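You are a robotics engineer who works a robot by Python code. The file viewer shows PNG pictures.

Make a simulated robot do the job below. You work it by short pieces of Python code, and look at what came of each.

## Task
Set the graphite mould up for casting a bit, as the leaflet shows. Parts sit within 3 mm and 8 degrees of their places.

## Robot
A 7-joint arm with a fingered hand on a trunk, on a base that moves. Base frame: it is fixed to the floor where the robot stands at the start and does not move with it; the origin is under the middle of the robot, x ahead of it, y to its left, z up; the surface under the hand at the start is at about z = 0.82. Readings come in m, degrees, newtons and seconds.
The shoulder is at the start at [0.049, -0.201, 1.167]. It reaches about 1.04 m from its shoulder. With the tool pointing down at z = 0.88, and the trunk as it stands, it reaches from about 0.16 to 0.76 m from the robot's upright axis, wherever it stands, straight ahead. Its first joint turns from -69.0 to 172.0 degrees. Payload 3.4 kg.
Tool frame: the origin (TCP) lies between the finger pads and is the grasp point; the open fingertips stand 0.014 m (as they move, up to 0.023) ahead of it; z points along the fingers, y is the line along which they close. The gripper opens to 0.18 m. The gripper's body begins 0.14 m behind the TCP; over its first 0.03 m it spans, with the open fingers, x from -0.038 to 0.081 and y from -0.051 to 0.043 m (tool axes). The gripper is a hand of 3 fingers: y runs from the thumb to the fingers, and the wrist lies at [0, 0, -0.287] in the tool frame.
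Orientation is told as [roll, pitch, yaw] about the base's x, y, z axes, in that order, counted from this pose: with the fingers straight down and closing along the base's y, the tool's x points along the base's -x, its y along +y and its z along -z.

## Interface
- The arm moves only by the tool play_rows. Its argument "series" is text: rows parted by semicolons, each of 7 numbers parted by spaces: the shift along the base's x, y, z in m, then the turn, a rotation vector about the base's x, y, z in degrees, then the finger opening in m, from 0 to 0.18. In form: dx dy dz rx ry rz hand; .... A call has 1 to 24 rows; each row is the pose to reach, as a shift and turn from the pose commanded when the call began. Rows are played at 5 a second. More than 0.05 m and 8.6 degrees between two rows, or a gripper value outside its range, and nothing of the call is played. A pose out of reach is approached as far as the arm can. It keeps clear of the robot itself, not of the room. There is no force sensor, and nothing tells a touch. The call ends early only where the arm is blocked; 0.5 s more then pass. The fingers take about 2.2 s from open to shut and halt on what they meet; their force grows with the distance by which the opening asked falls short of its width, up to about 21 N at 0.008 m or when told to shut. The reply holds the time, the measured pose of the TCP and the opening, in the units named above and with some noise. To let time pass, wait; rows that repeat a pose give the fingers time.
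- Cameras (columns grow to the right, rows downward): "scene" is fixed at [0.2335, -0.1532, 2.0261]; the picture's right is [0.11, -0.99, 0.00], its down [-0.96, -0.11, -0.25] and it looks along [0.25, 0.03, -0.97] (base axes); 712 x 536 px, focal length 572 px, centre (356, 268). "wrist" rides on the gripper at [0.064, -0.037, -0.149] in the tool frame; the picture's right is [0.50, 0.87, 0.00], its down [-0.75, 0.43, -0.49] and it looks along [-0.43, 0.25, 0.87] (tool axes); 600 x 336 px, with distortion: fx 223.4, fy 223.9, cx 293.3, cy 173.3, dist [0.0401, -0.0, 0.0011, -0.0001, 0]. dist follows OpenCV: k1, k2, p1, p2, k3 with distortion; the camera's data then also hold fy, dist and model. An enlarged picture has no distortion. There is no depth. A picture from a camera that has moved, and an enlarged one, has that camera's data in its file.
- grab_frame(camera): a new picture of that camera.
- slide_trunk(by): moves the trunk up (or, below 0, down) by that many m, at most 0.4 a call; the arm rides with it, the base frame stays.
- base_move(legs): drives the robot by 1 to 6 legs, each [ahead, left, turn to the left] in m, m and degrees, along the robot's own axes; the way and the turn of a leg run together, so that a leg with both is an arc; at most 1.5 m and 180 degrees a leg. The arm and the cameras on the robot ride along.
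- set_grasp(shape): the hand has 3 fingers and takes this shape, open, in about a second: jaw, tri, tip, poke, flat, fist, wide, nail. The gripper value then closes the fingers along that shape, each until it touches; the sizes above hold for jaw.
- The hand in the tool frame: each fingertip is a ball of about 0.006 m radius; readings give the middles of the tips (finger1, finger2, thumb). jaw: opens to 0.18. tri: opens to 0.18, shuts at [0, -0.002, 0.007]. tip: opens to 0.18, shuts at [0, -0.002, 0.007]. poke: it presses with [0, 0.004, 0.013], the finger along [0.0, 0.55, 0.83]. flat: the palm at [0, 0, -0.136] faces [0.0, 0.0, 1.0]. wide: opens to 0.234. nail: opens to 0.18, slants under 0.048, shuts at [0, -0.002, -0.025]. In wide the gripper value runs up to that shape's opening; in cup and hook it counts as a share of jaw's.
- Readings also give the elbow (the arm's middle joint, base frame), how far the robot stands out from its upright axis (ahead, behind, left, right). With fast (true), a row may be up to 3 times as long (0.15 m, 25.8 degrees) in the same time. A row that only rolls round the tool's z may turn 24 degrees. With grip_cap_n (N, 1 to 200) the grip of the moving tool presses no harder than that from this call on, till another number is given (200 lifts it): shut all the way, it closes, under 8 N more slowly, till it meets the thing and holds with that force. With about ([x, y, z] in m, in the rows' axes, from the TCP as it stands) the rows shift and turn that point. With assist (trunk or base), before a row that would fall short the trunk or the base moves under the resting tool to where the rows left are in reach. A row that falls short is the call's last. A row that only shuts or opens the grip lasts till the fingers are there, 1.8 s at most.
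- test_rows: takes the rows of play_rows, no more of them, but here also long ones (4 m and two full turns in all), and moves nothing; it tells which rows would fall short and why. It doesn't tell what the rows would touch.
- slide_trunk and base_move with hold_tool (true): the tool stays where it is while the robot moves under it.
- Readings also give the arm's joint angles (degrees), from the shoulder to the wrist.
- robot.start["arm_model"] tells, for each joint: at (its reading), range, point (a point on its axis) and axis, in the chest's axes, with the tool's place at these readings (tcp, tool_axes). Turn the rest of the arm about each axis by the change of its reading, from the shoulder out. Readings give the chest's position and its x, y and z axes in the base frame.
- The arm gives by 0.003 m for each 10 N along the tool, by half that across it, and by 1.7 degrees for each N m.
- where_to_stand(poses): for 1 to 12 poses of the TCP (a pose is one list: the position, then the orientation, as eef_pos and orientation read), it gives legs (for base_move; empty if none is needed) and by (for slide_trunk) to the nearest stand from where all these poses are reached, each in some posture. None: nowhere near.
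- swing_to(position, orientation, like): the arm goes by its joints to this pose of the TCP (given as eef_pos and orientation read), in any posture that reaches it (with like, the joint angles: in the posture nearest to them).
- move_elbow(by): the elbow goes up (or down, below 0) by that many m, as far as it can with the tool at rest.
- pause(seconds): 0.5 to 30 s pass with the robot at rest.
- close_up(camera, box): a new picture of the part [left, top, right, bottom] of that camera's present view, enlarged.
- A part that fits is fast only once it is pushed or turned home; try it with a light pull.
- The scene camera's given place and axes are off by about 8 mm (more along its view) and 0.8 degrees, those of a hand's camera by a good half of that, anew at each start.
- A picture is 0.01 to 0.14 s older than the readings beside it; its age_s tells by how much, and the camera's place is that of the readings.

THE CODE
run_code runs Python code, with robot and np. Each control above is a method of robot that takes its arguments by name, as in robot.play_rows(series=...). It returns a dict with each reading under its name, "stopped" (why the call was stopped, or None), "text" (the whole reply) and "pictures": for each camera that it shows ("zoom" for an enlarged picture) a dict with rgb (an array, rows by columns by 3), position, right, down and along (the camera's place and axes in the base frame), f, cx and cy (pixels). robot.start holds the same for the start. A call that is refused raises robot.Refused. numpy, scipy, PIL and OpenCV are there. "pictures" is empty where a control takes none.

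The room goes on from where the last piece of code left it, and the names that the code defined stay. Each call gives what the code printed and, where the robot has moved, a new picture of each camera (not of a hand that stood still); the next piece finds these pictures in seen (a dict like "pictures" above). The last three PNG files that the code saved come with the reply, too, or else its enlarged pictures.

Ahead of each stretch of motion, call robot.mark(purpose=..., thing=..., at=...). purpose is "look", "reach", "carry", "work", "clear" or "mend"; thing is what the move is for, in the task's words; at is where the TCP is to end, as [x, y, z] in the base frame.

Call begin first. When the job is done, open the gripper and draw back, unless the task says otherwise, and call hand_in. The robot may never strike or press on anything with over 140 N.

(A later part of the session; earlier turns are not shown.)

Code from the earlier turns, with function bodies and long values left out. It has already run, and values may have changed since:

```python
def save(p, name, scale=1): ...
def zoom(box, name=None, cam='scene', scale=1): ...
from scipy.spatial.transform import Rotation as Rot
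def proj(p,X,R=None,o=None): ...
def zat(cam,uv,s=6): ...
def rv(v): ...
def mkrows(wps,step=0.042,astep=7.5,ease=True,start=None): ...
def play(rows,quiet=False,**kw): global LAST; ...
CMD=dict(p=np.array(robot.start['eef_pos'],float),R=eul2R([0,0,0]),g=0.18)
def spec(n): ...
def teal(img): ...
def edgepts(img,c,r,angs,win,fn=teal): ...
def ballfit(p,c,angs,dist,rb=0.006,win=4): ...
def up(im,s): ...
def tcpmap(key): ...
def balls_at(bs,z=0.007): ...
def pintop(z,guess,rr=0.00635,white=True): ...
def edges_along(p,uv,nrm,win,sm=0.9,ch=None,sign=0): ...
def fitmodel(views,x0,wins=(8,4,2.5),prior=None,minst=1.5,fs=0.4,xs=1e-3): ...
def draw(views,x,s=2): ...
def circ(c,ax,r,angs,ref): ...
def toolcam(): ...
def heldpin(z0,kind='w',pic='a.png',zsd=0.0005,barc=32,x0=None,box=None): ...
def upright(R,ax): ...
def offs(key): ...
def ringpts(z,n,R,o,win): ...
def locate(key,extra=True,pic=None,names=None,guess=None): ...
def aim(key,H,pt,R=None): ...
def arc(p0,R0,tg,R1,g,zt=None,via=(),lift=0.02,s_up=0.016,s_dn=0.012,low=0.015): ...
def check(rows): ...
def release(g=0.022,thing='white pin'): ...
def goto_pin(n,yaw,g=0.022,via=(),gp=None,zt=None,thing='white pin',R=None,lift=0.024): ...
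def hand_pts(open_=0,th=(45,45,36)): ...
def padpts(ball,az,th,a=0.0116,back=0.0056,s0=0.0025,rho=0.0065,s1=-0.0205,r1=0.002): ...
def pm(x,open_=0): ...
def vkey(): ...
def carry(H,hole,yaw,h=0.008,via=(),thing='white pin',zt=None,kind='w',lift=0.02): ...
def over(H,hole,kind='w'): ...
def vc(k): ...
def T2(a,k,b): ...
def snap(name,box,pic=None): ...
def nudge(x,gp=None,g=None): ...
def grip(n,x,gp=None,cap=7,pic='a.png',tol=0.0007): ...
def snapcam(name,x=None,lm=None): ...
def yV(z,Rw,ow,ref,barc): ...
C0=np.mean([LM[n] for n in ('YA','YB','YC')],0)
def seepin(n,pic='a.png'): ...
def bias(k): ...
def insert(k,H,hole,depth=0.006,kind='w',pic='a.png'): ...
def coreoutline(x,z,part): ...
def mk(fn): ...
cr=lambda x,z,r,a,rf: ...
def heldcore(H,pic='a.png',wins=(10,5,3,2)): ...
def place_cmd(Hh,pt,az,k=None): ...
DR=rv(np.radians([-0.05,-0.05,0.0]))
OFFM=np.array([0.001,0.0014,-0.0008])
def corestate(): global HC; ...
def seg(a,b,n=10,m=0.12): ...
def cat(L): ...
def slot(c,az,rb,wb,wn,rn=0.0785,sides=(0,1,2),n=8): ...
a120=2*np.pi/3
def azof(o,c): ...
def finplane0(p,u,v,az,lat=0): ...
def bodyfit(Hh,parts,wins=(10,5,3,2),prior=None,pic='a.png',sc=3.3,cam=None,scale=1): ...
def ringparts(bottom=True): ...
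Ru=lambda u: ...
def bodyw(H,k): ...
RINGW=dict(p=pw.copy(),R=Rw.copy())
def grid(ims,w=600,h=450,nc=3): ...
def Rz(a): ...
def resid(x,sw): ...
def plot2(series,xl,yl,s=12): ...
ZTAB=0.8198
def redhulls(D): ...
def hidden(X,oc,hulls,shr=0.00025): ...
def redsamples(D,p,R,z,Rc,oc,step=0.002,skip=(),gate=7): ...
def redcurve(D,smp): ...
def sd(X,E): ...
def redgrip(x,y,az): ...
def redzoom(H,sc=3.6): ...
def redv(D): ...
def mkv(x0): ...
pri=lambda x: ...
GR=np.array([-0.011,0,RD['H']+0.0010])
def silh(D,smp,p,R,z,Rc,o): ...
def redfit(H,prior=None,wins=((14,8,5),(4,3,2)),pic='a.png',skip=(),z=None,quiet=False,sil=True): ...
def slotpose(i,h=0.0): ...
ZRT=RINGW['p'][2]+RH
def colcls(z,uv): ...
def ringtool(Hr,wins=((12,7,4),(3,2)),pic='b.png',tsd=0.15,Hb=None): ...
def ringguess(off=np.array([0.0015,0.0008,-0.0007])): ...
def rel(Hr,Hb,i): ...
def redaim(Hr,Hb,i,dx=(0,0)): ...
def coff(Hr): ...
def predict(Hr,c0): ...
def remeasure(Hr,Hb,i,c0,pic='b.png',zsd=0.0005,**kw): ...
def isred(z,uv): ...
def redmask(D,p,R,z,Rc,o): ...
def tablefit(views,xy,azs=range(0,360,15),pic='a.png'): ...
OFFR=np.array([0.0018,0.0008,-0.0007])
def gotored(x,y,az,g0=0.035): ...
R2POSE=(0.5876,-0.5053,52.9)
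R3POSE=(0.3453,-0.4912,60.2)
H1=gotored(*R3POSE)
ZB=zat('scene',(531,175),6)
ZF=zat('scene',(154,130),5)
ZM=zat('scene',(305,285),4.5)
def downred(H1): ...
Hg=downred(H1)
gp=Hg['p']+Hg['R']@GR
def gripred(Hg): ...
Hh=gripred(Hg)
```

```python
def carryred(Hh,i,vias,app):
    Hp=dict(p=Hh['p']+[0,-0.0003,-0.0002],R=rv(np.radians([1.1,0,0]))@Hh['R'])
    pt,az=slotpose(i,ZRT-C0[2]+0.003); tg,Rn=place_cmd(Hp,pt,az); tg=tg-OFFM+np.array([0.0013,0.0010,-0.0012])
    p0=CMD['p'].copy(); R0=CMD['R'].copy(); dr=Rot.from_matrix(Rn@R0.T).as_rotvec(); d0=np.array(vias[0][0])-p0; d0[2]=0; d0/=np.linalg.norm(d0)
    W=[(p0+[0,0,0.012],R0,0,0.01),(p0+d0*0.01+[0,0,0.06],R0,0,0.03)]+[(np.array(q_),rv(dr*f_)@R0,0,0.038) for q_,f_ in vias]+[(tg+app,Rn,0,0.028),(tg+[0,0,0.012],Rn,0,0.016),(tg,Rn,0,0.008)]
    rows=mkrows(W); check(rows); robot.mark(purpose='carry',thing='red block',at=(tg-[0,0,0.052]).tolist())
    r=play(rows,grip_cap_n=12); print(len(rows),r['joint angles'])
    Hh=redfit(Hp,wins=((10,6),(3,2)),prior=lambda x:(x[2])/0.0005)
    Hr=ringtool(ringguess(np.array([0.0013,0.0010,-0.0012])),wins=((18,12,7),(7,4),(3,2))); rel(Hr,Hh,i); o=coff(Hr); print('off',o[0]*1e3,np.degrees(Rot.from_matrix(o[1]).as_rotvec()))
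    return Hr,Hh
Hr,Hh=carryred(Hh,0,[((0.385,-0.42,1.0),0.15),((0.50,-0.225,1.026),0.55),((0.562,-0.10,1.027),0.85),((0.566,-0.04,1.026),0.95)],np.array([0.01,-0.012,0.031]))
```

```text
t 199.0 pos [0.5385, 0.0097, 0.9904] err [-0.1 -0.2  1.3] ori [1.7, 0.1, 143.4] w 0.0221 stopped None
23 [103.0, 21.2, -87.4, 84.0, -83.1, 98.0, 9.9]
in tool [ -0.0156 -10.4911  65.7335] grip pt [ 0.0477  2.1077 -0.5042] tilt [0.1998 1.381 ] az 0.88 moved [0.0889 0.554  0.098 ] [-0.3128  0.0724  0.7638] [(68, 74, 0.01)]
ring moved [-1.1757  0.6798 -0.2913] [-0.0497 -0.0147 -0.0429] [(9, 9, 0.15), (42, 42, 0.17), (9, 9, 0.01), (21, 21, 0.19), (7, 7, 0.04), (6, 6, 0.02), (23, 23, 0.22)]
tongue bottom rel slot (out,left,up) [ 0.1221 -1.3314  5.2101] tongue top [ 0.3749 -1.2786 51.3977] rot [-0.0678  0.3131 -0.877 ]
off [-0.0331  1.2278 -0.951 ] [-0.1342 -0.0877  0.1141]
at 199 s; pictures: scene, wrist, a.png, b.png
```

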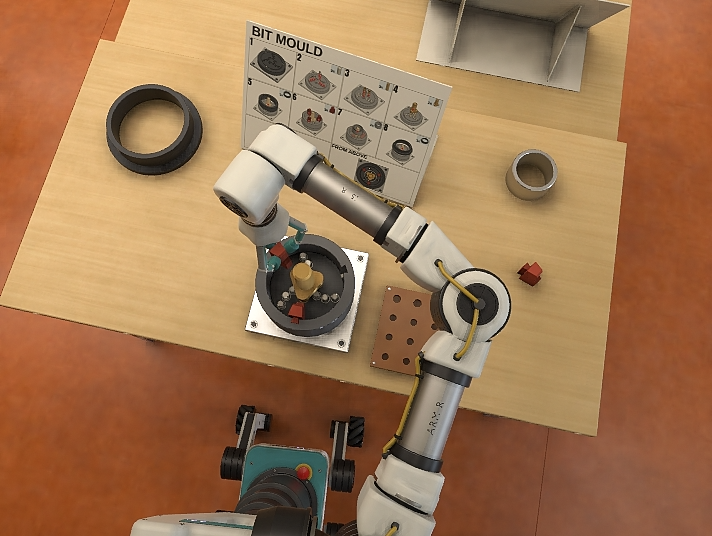

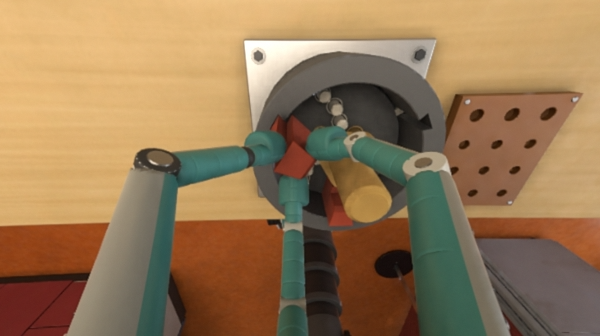

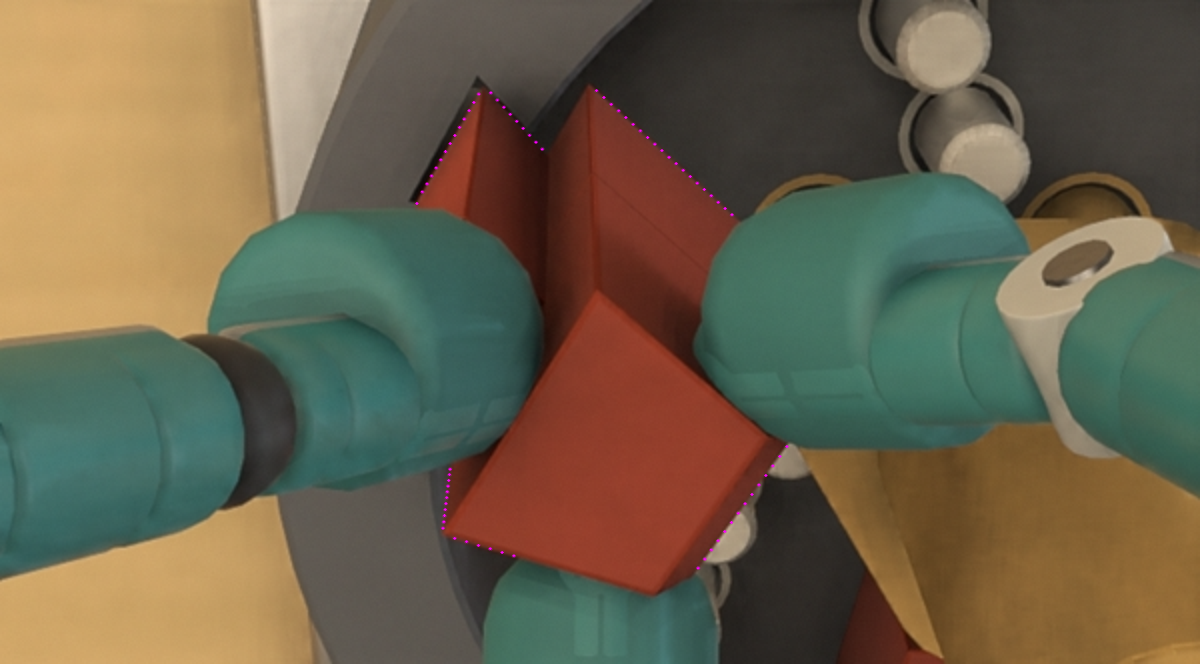

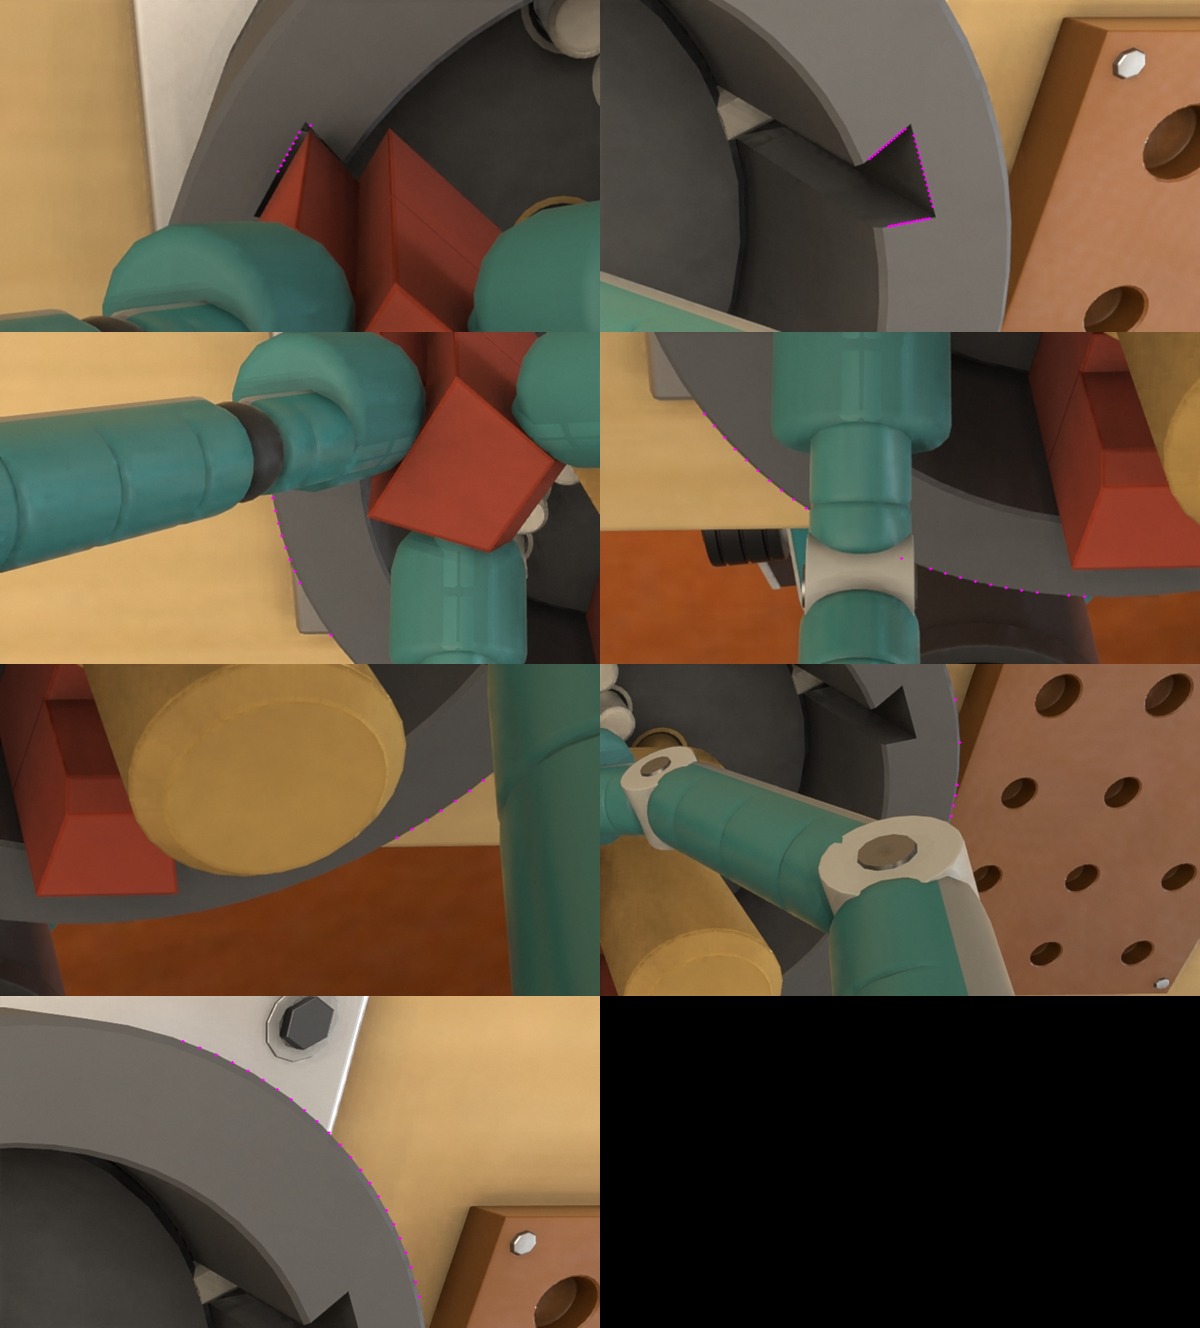

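```python
c0=dict(CMD); tg,Rn=redaim(Hr,Hh,0,(-0.0001,0)); tg=tg+[0.0004,0,0]
play([(tg+[0,0,h],Rn,0) for h in (0.0042,0.0026,0.0011)])
Hr,Hh=remeasure(Hr,Hh,0,c0,pic=None)
```

```text
t 200.0 pos [0.5369, 0.0102, 0.9858] err [-0.9  0.2  0.9] ori [1.6, 0.1, 144.4] w 0.022 stopped None
ring moved [ 0.2717 -1.7967  0.3469] [0.3062 0.0782 0.0342] [(22, 22, 0.11), (42, 42, 0.16), (10, 10, 0.2), (22, 22, 0.17), (8, 8, 0.18), (7, 8, 0.18), (23, 23, 0.26)]
in tool [  0.0187 -10.3022  65.7386] grip pt [ 0.0148  2.354  -0.4882] tilt [0.0922 1.4299] az 0.58 moved [0.0343 0.1889 0.0051] [ 0.0497  0.115  -0.2982] [(70, 74, 0.04)]
tongue bottom rel slot (out,left,up) [-1.8365 -0.0247  1.0611] tongue top [-1.6294  0.0016 47.249 ] rot [-0.0318  0.257   0.3325]
off [ 0.9861  2.2707 -0.9913] [ 0.0687 -0.3304  0.0829]
at 200 s; pictures: scene, wrist, a.png
```

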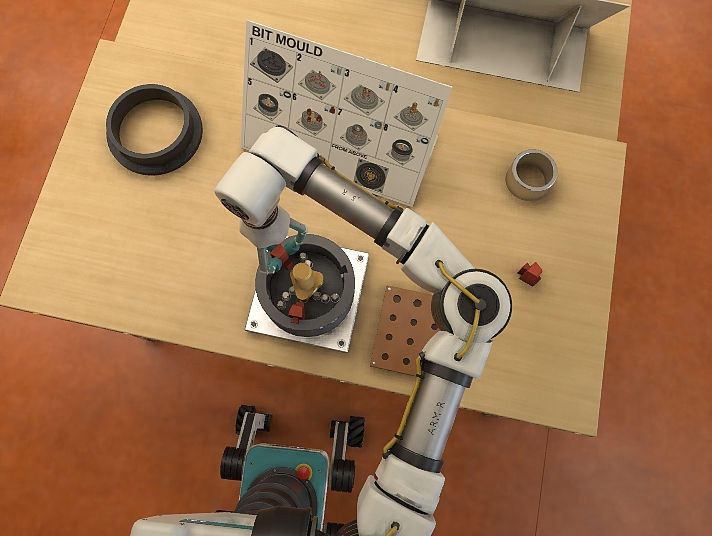

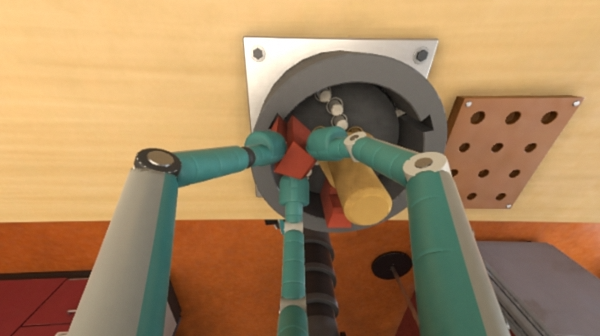

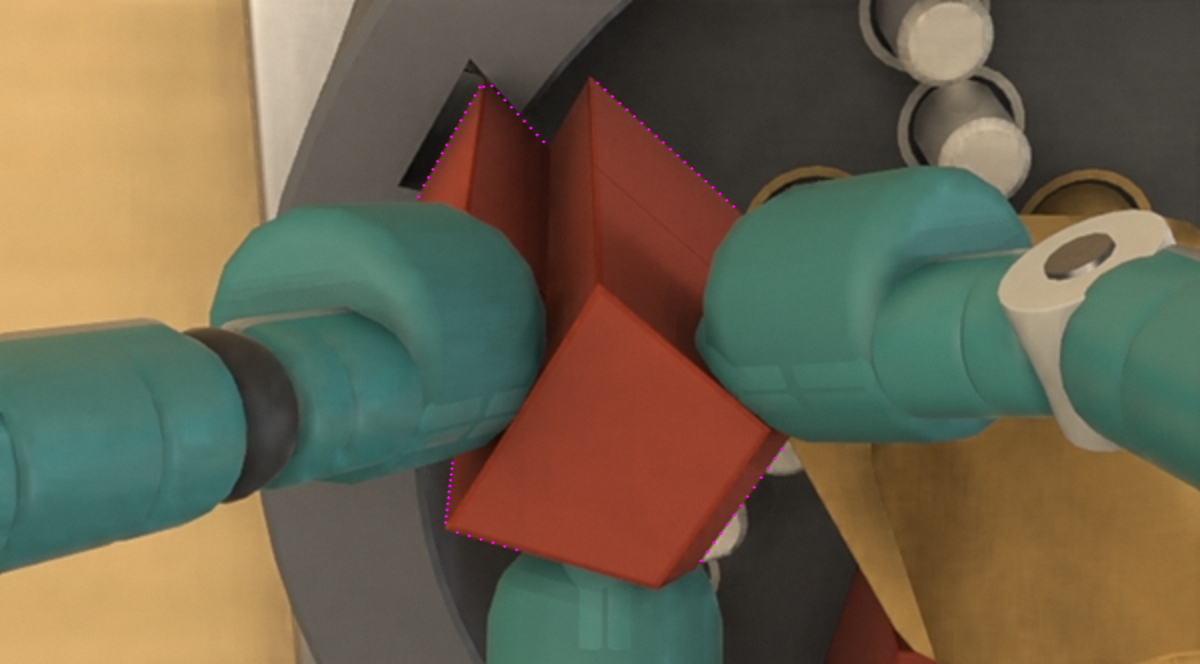

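```python
c0=dict(CMD); tg,Rn=redaim(Hr,Hh,0,(-0.0003,0)); print((tg-CMD['p'])*1e3)
play([(tg+[0,0,h],Rn,0) for h in (0.001,0.0,-0.002,-0.005,-0.0075)])
Hr,Hh=remeasure(Hr,Hh,0,c0,pic=None,skip=('tbtb','tbrb'),zsd=0.001)
```

```text
[ 0.6795  1.0564 -1.1321]
t 201.3 pos [0.5377, 0.012, 0.976] err [-0.8  0.9 -0.3] ori [1.3, 0.4, 143.8] w 0.022 stopped None
ring moved [ 0.0315  0.663  -0.2956] [-0.1482 -0.3816 -0.1001] [(41, 41, 0.01), (12, 12, 0.09), (21, 21, 0.16), (5, 5, 0.03), (11, 12, 0.19), (23, 23, 0.21)]
in tool [-0.2534 -9.5338 65.9121] grip pt [-0.0108  2.2251 -0.4794] tilt [0.2469 0.6544] az 0.23 moved [-0.2721  0.7684  0.1735] [-0.7746 -0.1484 -0.3508] [(55, 55, 0.05)]
tongue bottom rel slot (out,left,up) [-0.37    0.1506 -7.8522] tongue top [ 0.1338  0.3396 38.3329] rot [-0.233   0.6256  0.253 ]
off [ 0.9273  1.6821 -0.856 ] [0.1738 0.0673 0.1743]
at 201 s; pictures: scene, wrist, a.png
```

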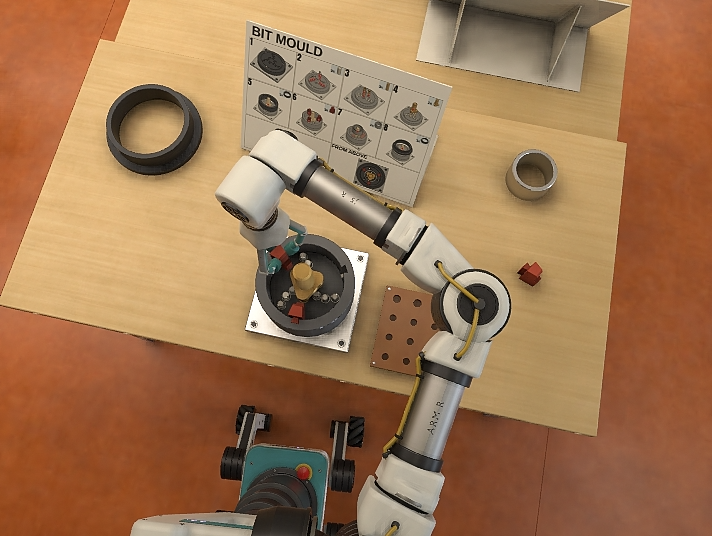

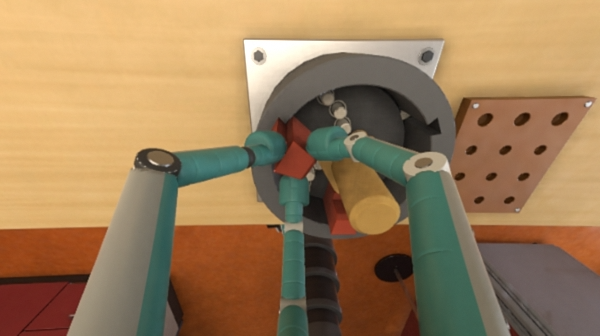

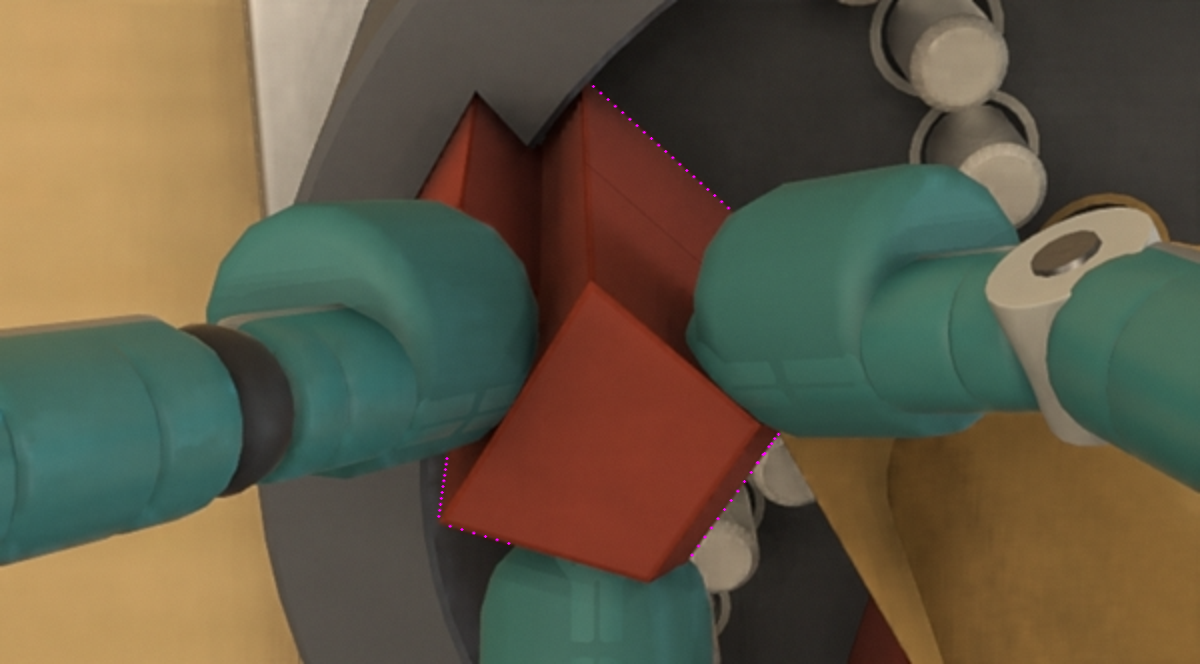

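```python
def finishred(Hr,Hh,i):
    c0=dict(CMD); tg,Rn=redaim(Hr,Hh,i,(-0.0002,0)); print((tg-CMD['p'])*1e3)
    play([(tg+[0,0,h],Rn,0) for h in (-0.012,-0.019,-0.027,-0.035,-0.041,-0.0448,-0.0463)])
    Hr=ringtool(predict(Hr,c0),pic=None); Hb=redfit(Hh,wins=((8,5),(3,2)),prior=lambda x:np.r_[x[2]/0.001,x[3:5]*10/np.radians(0.3)],skip=('tbtb','tbrb','tbtt'),pic=None); t,_=rel(Hr,Hb,i)
    return Hr,Hb,t
Hm=dict(p=Hh['p']+[0.0001,-0.0004,0],R=rv(np.radians([0.4,0,0]))@Hh['R'])
Hr,Hh,t=finishred(Hr,Hm,0)
if t[2]<-0.045: release(0.035,'red block')
z=zoom([243,112,343,182],'b.png',cam='wrist',scale=2)
```

```text
[-0.0825 -0.522   7.744 ]
t 203.0 pos [0.5379, 0.0112, 0.9381] err [-0.5  0.6  0.4] ori [0.9, 0.0, 143.9] w 0.0224 stopped None
ring moved [ 0.5254 -0.1906 -0.1912] [-0.211   0.1027  0.2831] [(42, 42, 0.17), (19, 19, 0.17), (16, 16, 0.38), (16, 21, 0.32), (19, 19, 0.39)]
in tool [ 0.586  -9.0506 65.9213] grip pt [-0.273   2.1829 -0.556 ] tilt [-0.5726  0.2026] az 1.01 moved [0.7393 0.8832 0.0092] [-0.8495  0.8108  0.7909] [(48, 48, 0.03)]
tongue bottom rel slot (out,left,up) [ -1.1086   0.1621 -46.2927] tongue top [-0.5965  0.7407 -0.1109] rot [-0.7206  0.6322 -0.4982]
at 204 s; pictures: scene, wrist, b.png
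```

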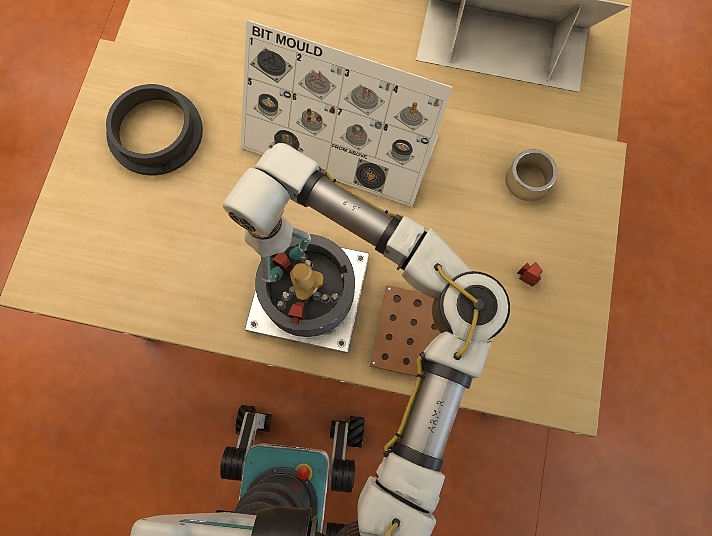

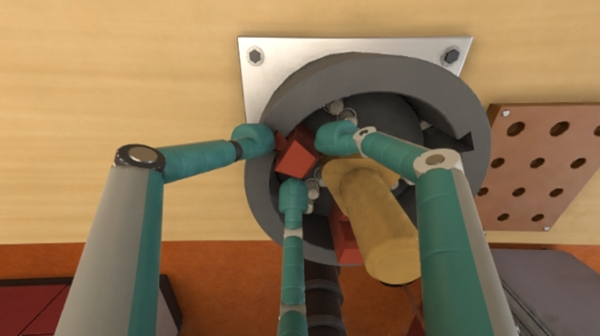

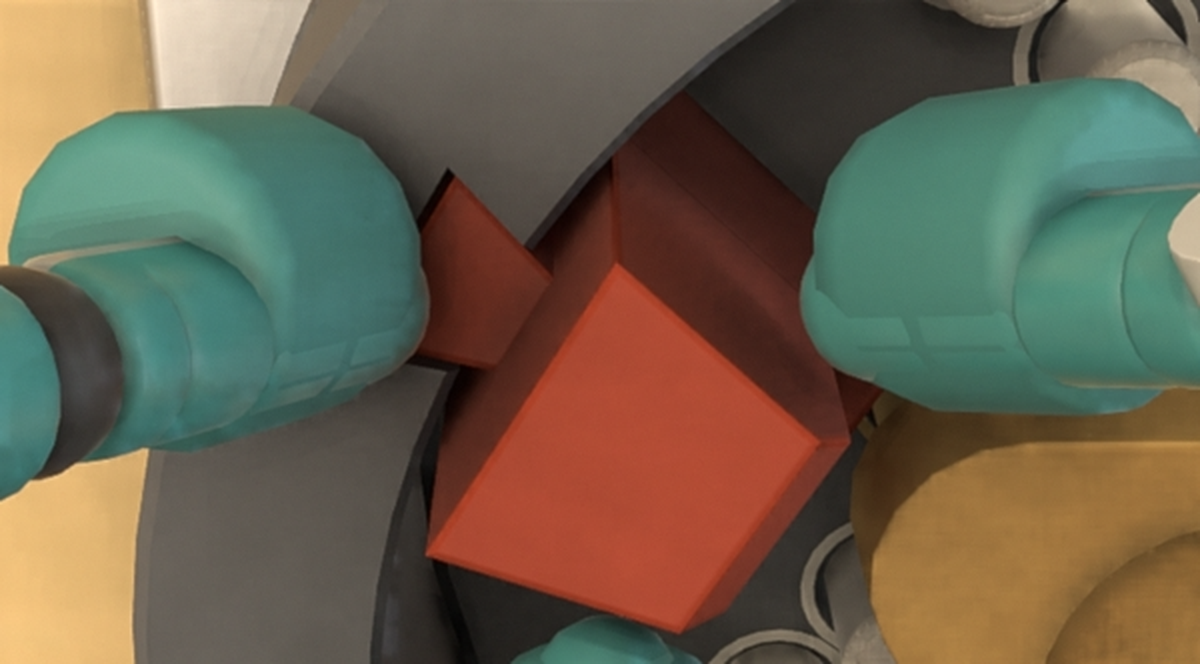

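```python
H1=gotored(*R2POSE)
zbl=None
p0=robot.grab_frame(camera='wrist')['pictures']['wrist']; Rt=DR.T@CMD['R']; Rc,oc_=toolcam()
print(proj(p0,np.array([[0.809,-0.511,0.85]]),Rt@Rc,CMD['p']-OFFR+Rt@oc_))
```

```text
t 208.6 pos [0.5827, -0.5142, 0.9113] err [-0.1 -0.9 -0.3] ori [-0.1, 0.0, 142.9] w 0.0464 stopped None
19 [95.4, 67.0, -87.1, 67.2, -91.3, 93.2, -52.8]
in tool [ -0.0422 -10.4004  91.4674] grip pt [-0.0946  0.5369 24.9351] tilt [-0.0311 -0.054 ] az 0.08 moved [-0.0422  0.5996 -1.0546] [-0.054   0.0311  0.0847] [(200, 201, 0.02)]
[[ 217.4883 -439.1635]]
at 209 s; pictures: scene, wrist, a.png
```

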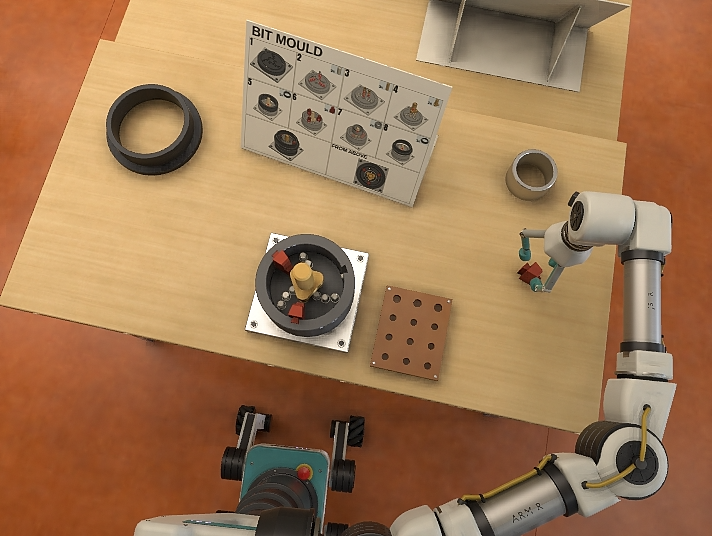

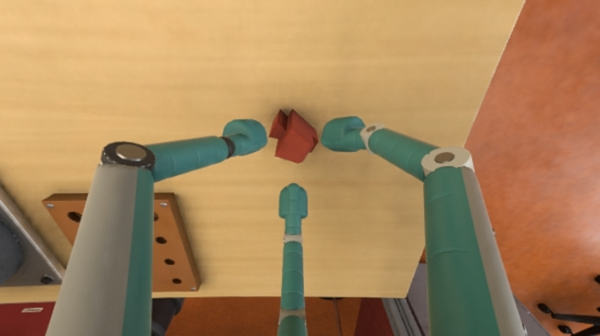

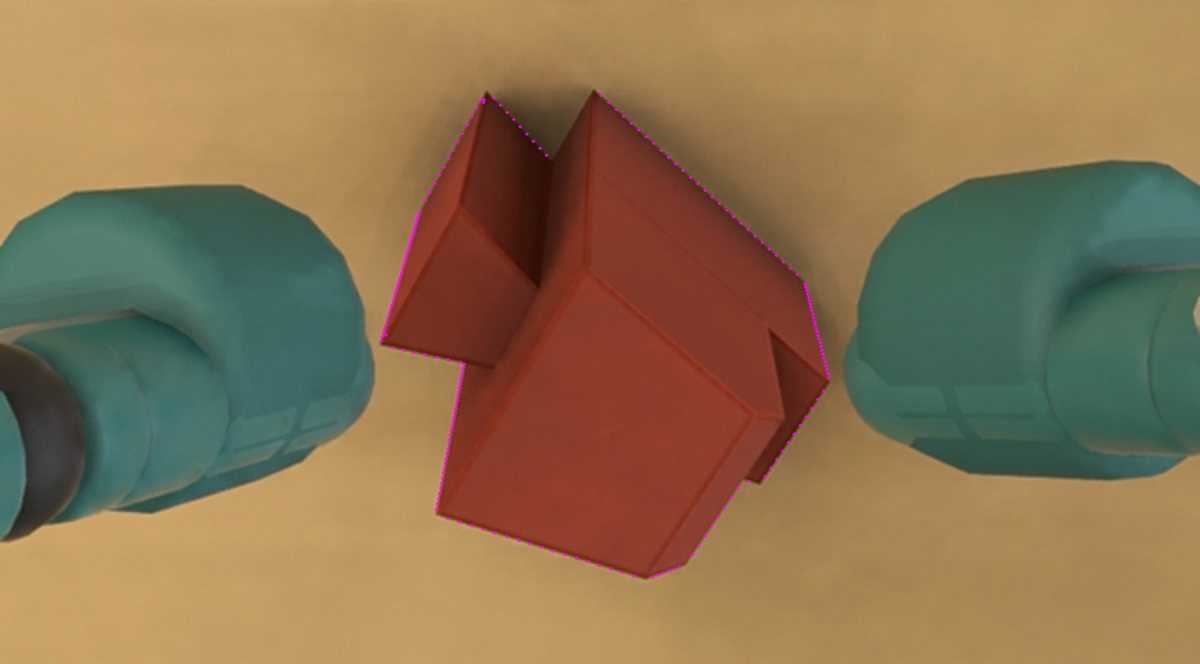

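```python
H1['p']=H1['p']+[0,0,0.0006]
Hg=downred(H1)
gp=Hg['p']+Hg['R']@GR
if np.abs(gp).max()<0.0022: Hh=gripred(Hg)
```

```text
t 209.7 pos [0.5811, -0.5137, 0.8855] err [-1.3 -0.  -0.8] ori [-0.1, 0.0, 142.9] w 0.0326 stopped None
in tool [  0.7738 -10.8449  65.6776] grip pt [ 0.7502  0.087  -0.8556] tilt [-0.0203 -0.0587] az 0.0 moved [ 0.7214  0.0924 -1.0547] [-0.0047 -0.0109 -0.0845] [(115, 115, 0.01)]
t 211.3 pos [0.5824, -0.5142, 0.8873] err [-0.5 -0.   0.3] ori [-0.1, 0.0, 142.9] w 0.026 stopped None
[[0.0139, 0.0068, 0.0054], [-0.0136, 0.0081, 0.0066], [-0.0001, -0.016, 0.0063]]
in tool [ -0.4456 -11.5627  66.3345] grip pt [ 0.0149 -0.9755 -0.2528] tilt [ 0.3777 -0.3553] az -0.11 moved [-0.4692 -0.6309 -0.0987] [-0.2962 -0.3984 -0.1134] [(80, 82, 0.01)]
at 211 s; pictures: scene, wrist, a.png
```

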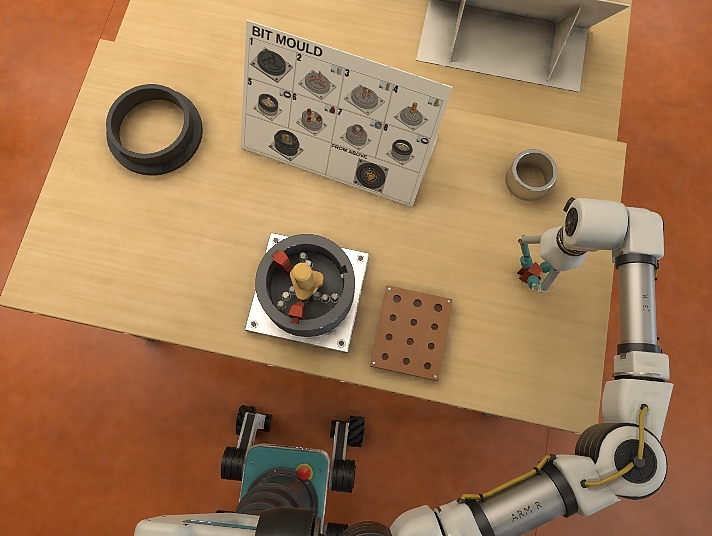

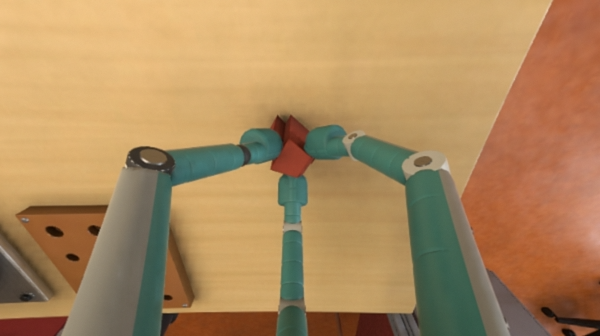

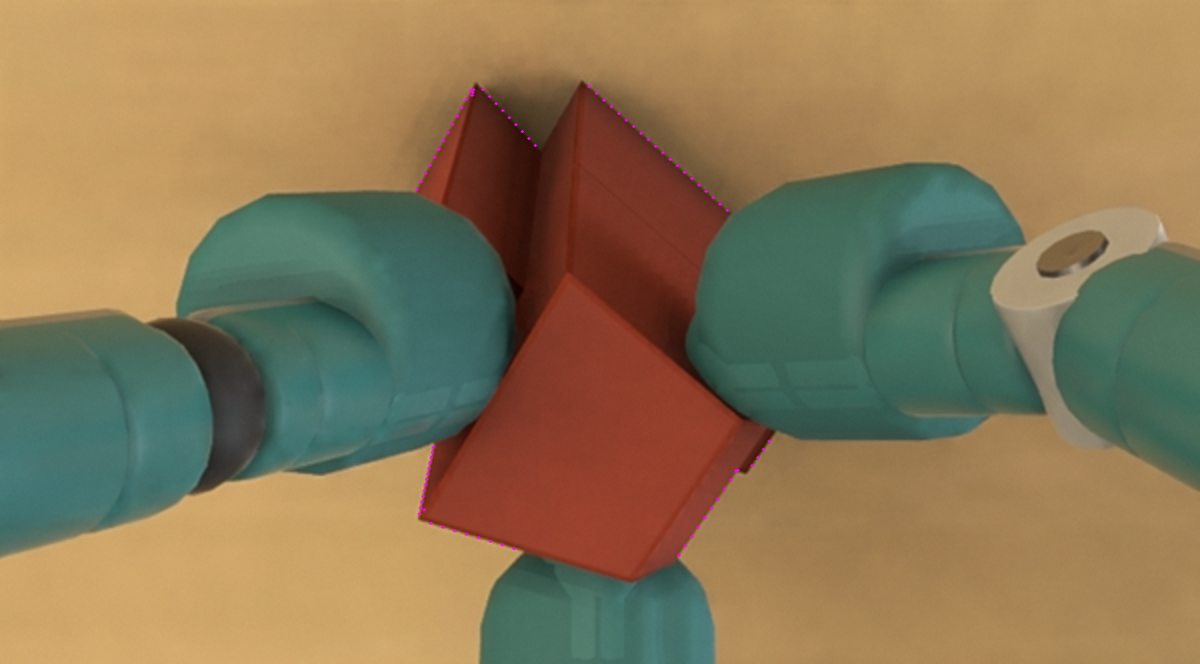

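```python
Hr,Hh=carryred(Hh,2,[((0.574,-0.45,0.995),0.18),((0.556,-0.32,1.024),0.52),((0.537,-0.19,1.027),0.85)],np.array([0.003,-0.018,0.031]))
```

```text
t 217.0 pos [0.5248, -0.1014, 0.9902] err [-0.1  0.8  0.8] ori [0.7, 0.3, 23.4] w 0.0259 stopped None
24 [105.0, 38.5, -88.7, 95.3, -80.9, 96.6, 123.9]
in tool [  0.0967 -12.0896  64.2641] grip pt [ 0.5419 -0.0682 -2.0794] tilt [0.4501 0.8811] az 0.4 moved [ 0.5424 -0.2268 -1.8704] [ 0.1327 -0.0797  0.5166] [(74, 82, 0.09)]
ring moved [-0.0601 -0.6176 -0.2716] [ 0.26   -0.1154 -0.0106] [(22, 28, 0.1), (27, 27, 0.01), (13, 13, 0.18), (20, 20, 0.18), (13, 14, 0.19), (22, 22, 0.2)]
tongue bottom rel slot (out,left,up) [-0.3296 -0.6057  6.9997] tongue top [-0.3048 -0.5893 53.1879] rot [-0.0205  0.0307 -0.4833]
off [ 1.3624  0.6909 -0.6472] [-0.2378 -0.2145 -0.0335]
at 217 s; pictures: scene, wrist, a.png, b.png
```

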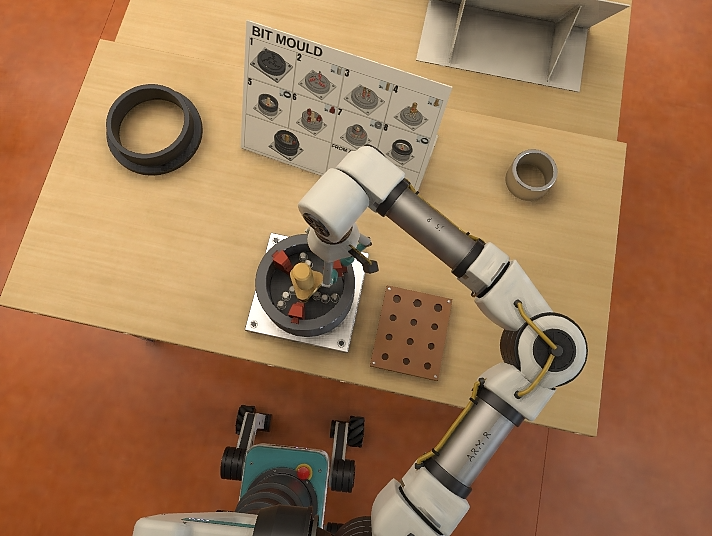

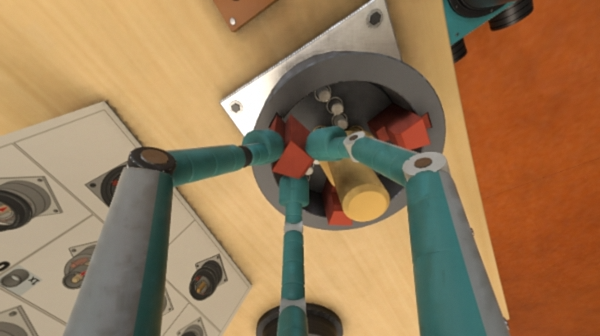

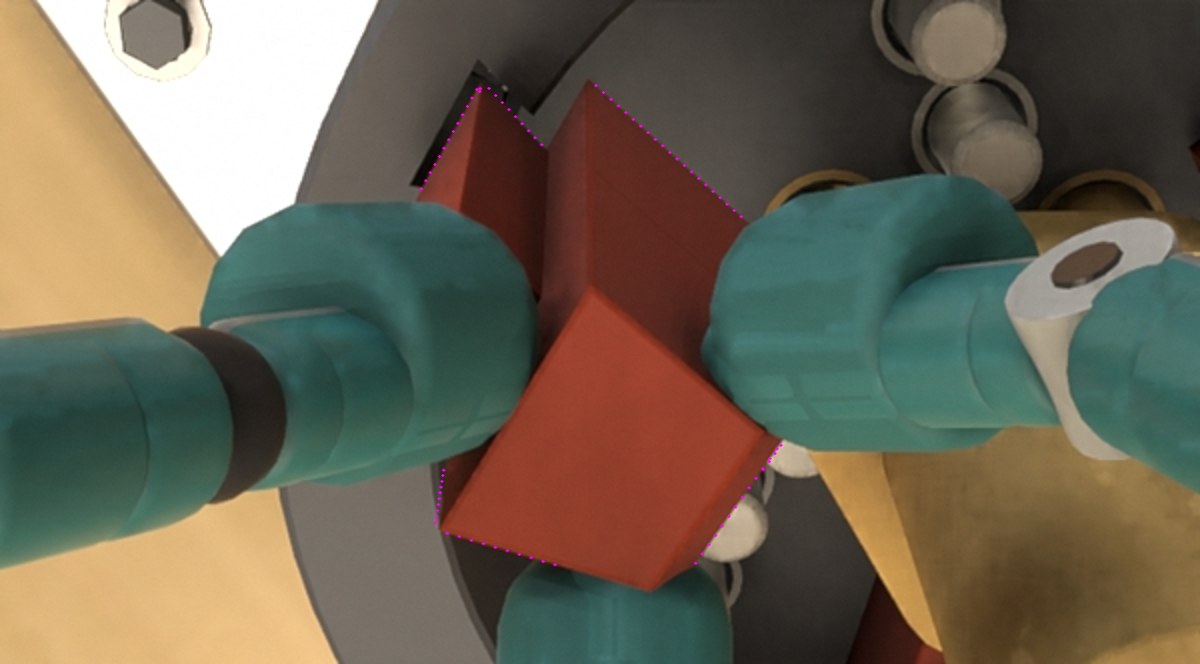

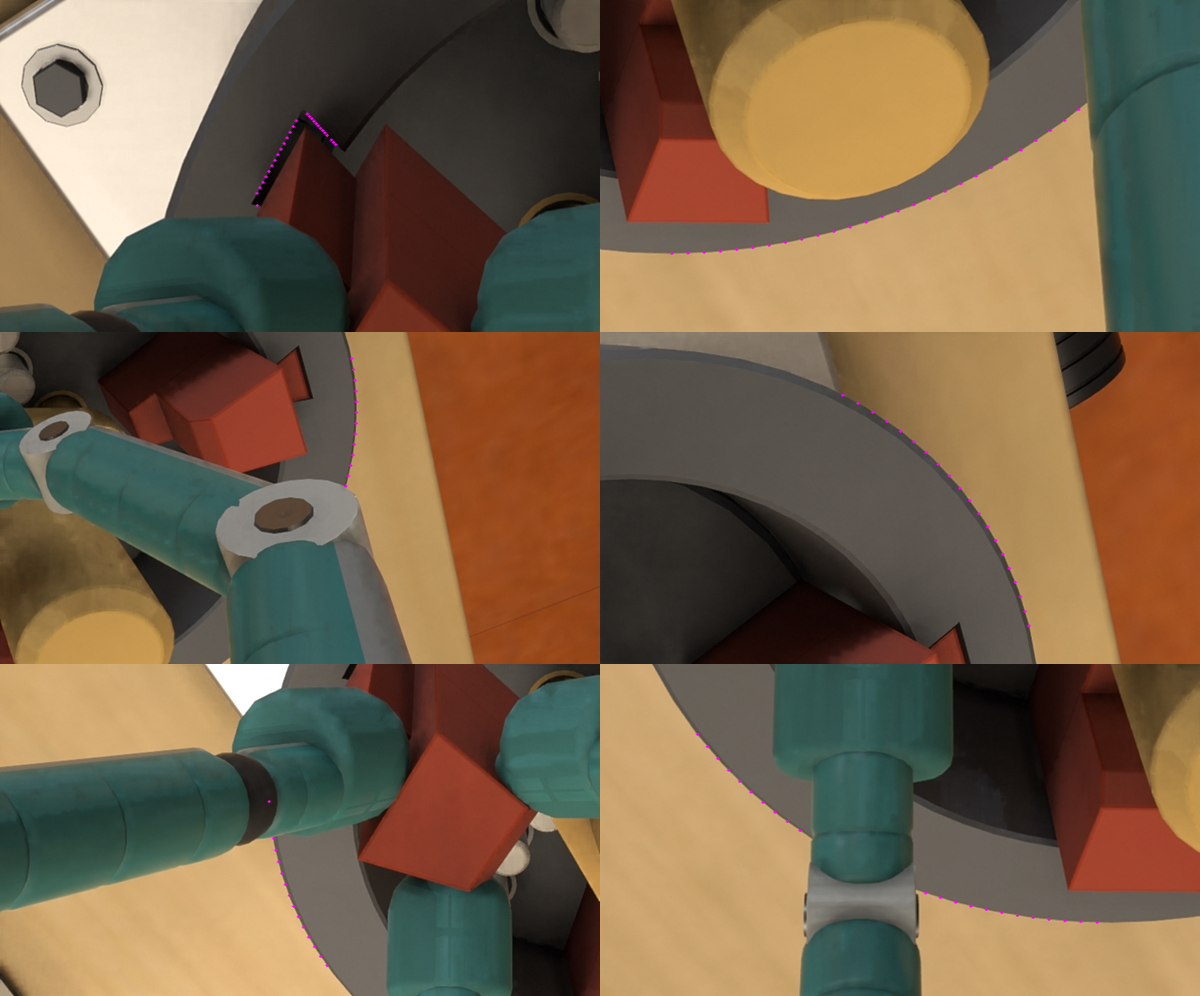

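```python
Ht=dict(p=Hh['p']+Hh['p']*0+(Hh['p']-toolcam()[1])/np.linalg.norm(Hh['p']-toolcam()[1])*0.0017,R=Hh['R'])
Ha=redfit(Ht,wins=((3,2),(2,1.5)),prior=lambda x:x[2]/0.001,skip=('obot',),pic='a.png'); rel(Hr,Ha,2)
Hb=redfit(Ht,wins=((3,2),(2,1.5)),prior=lambda x:x[2]/0.001,sil=False,pic='b.png'); rel(Hr,Hb,2);
```

```text
in tool [ -0.1492 -12.0319  65.3389] grip pt [-0.0399  0.3974 -0.9308] tilt [0.1578 1.2335] az 0.39 moved [ 0.239  -0.129  -0.5438] [ 0.3525  0.2926 -0.0124] [(71, 71, 0.09)]
tongue bottom rel slot (out,left,up) [-0.4204 -0.3523  5.9706] tongue top [-0.6794 -0.0999 52.1574] rot [-0.3118 -0.3225 -0.4635]
in tool [ -0.2631 -11.9964  65.5942] grip pt [-0.1243  0.4806 -0.6664] tilt [0.1368 1.2745] az 0.1 moved [ 0.1252 -0.0935 -0.2885] [ 0.395   0.3189 -0.2925] [(206, 211, 0.3)]
tongue bottom rel slot (out,left,up) [-0.4615 -0.2025  5.7201] tongue top [-0.7536  0.0669 51.9067] rot [-0.3336 -0.3629 -0.1826]
at 217 s; pictures: a.png, b.png
```

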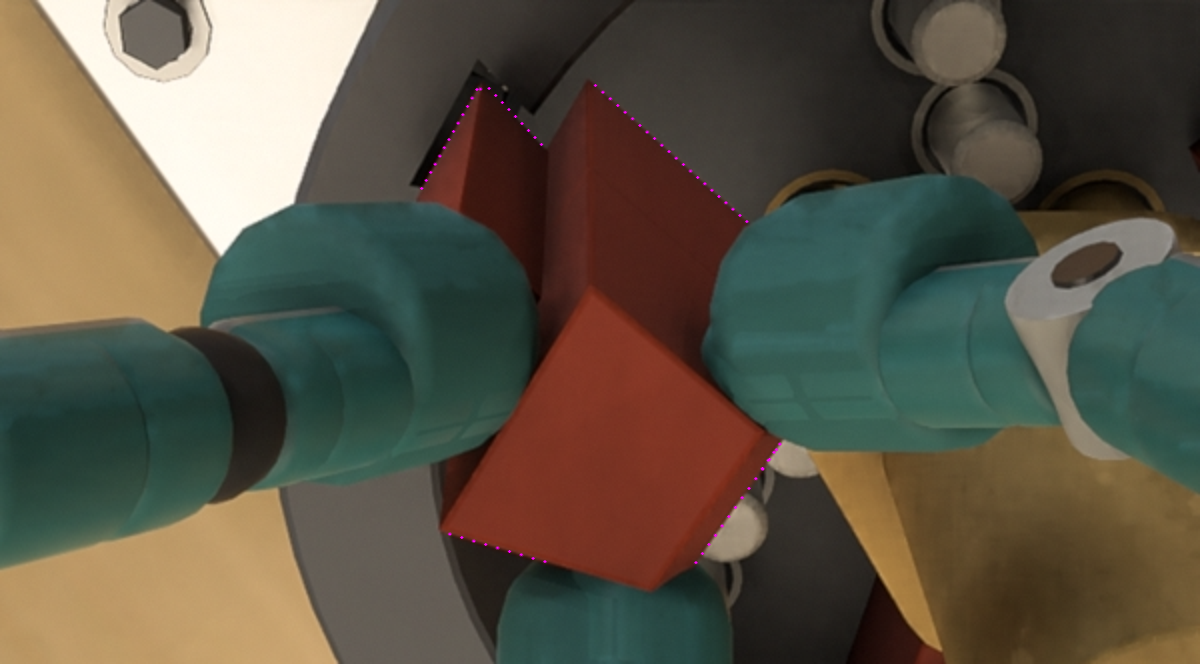

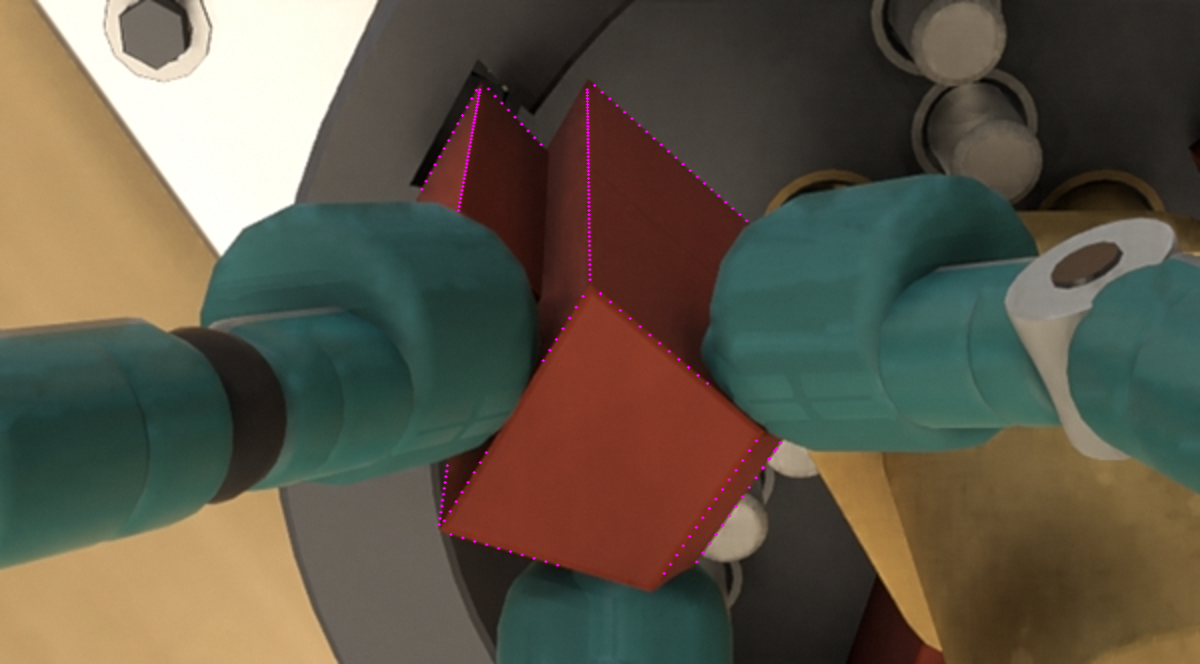

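```python
Hh=Hb
def shiftto(Hr,Hb,i,dx=(0,0)):
    Rt=RINGW['R']@Hr['R'].T; t,_=rel(Hr,Hb,i); Rs_=RINGW['R']@rv([0,0,i*a120]); return CMD['p']+Rs_@(np.r_[dx,0]-t)
c0=dict(CMD); tg=shiftto(Hr,Hh,2,(-0.0002,0)); Rn=CMD['R'].copy()
play([(tg+[0,0,h],Rn,0) for h in (0.0042,0.0024,0.001)])
Hr=ringtool(predict(Hr,c0),pic=None); Hh=redfit(Hh,wins=((3,2),(2,1.5)),prior=lambda x:x[2]/0.0003,sil=False); t,_=rel(Hr,Hh,2); print(coff(Hr)[0])
```

```text
tongue bottom rel slot (out,left,up) [-0.4615 -0.2025  5.7201] tongue top [-0.7536  0.0669 51.9067] rot [-0.3336 -0.3629 -0.1826]
t 218.0 pos [0.5249, -0.1023, 0.9852] err [-0.3  0.1  0.5] ori [0.7, 0.3, 23.4] w 0.0259 stopped None
ring moved [-0.2885  0.1625 -0.6321] [-0.1213 -0.0418  1.1766] [(4, 19, 0.16), (24, 24, 0.11), (15, 16, 0.15), (18, 18, 0.14), (14, 16, 0.09), (24, 25, 0.11)]
in tool [ -0.242  -11.9721  65.5283] grip pt [-0.0852  0.4703 -0.7389] tilt [0.163  1.2447] az 0.17 moved [ 0.0211  0.0242 -0.0659] [-0.03   -0.0277  0.0645] [(201, 209, 0.12)]
tongue bottom rel slot (out,left,up) [-0.0829  1.3762  0.5912] tongue top [-0.4461  1.6366 46.7774] rot [-0.3267 -0.448   0.93  ]
[ 0.0004  0.0003 -0.0001]
at 218 s; pictures: scene, wrist, a.png
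```

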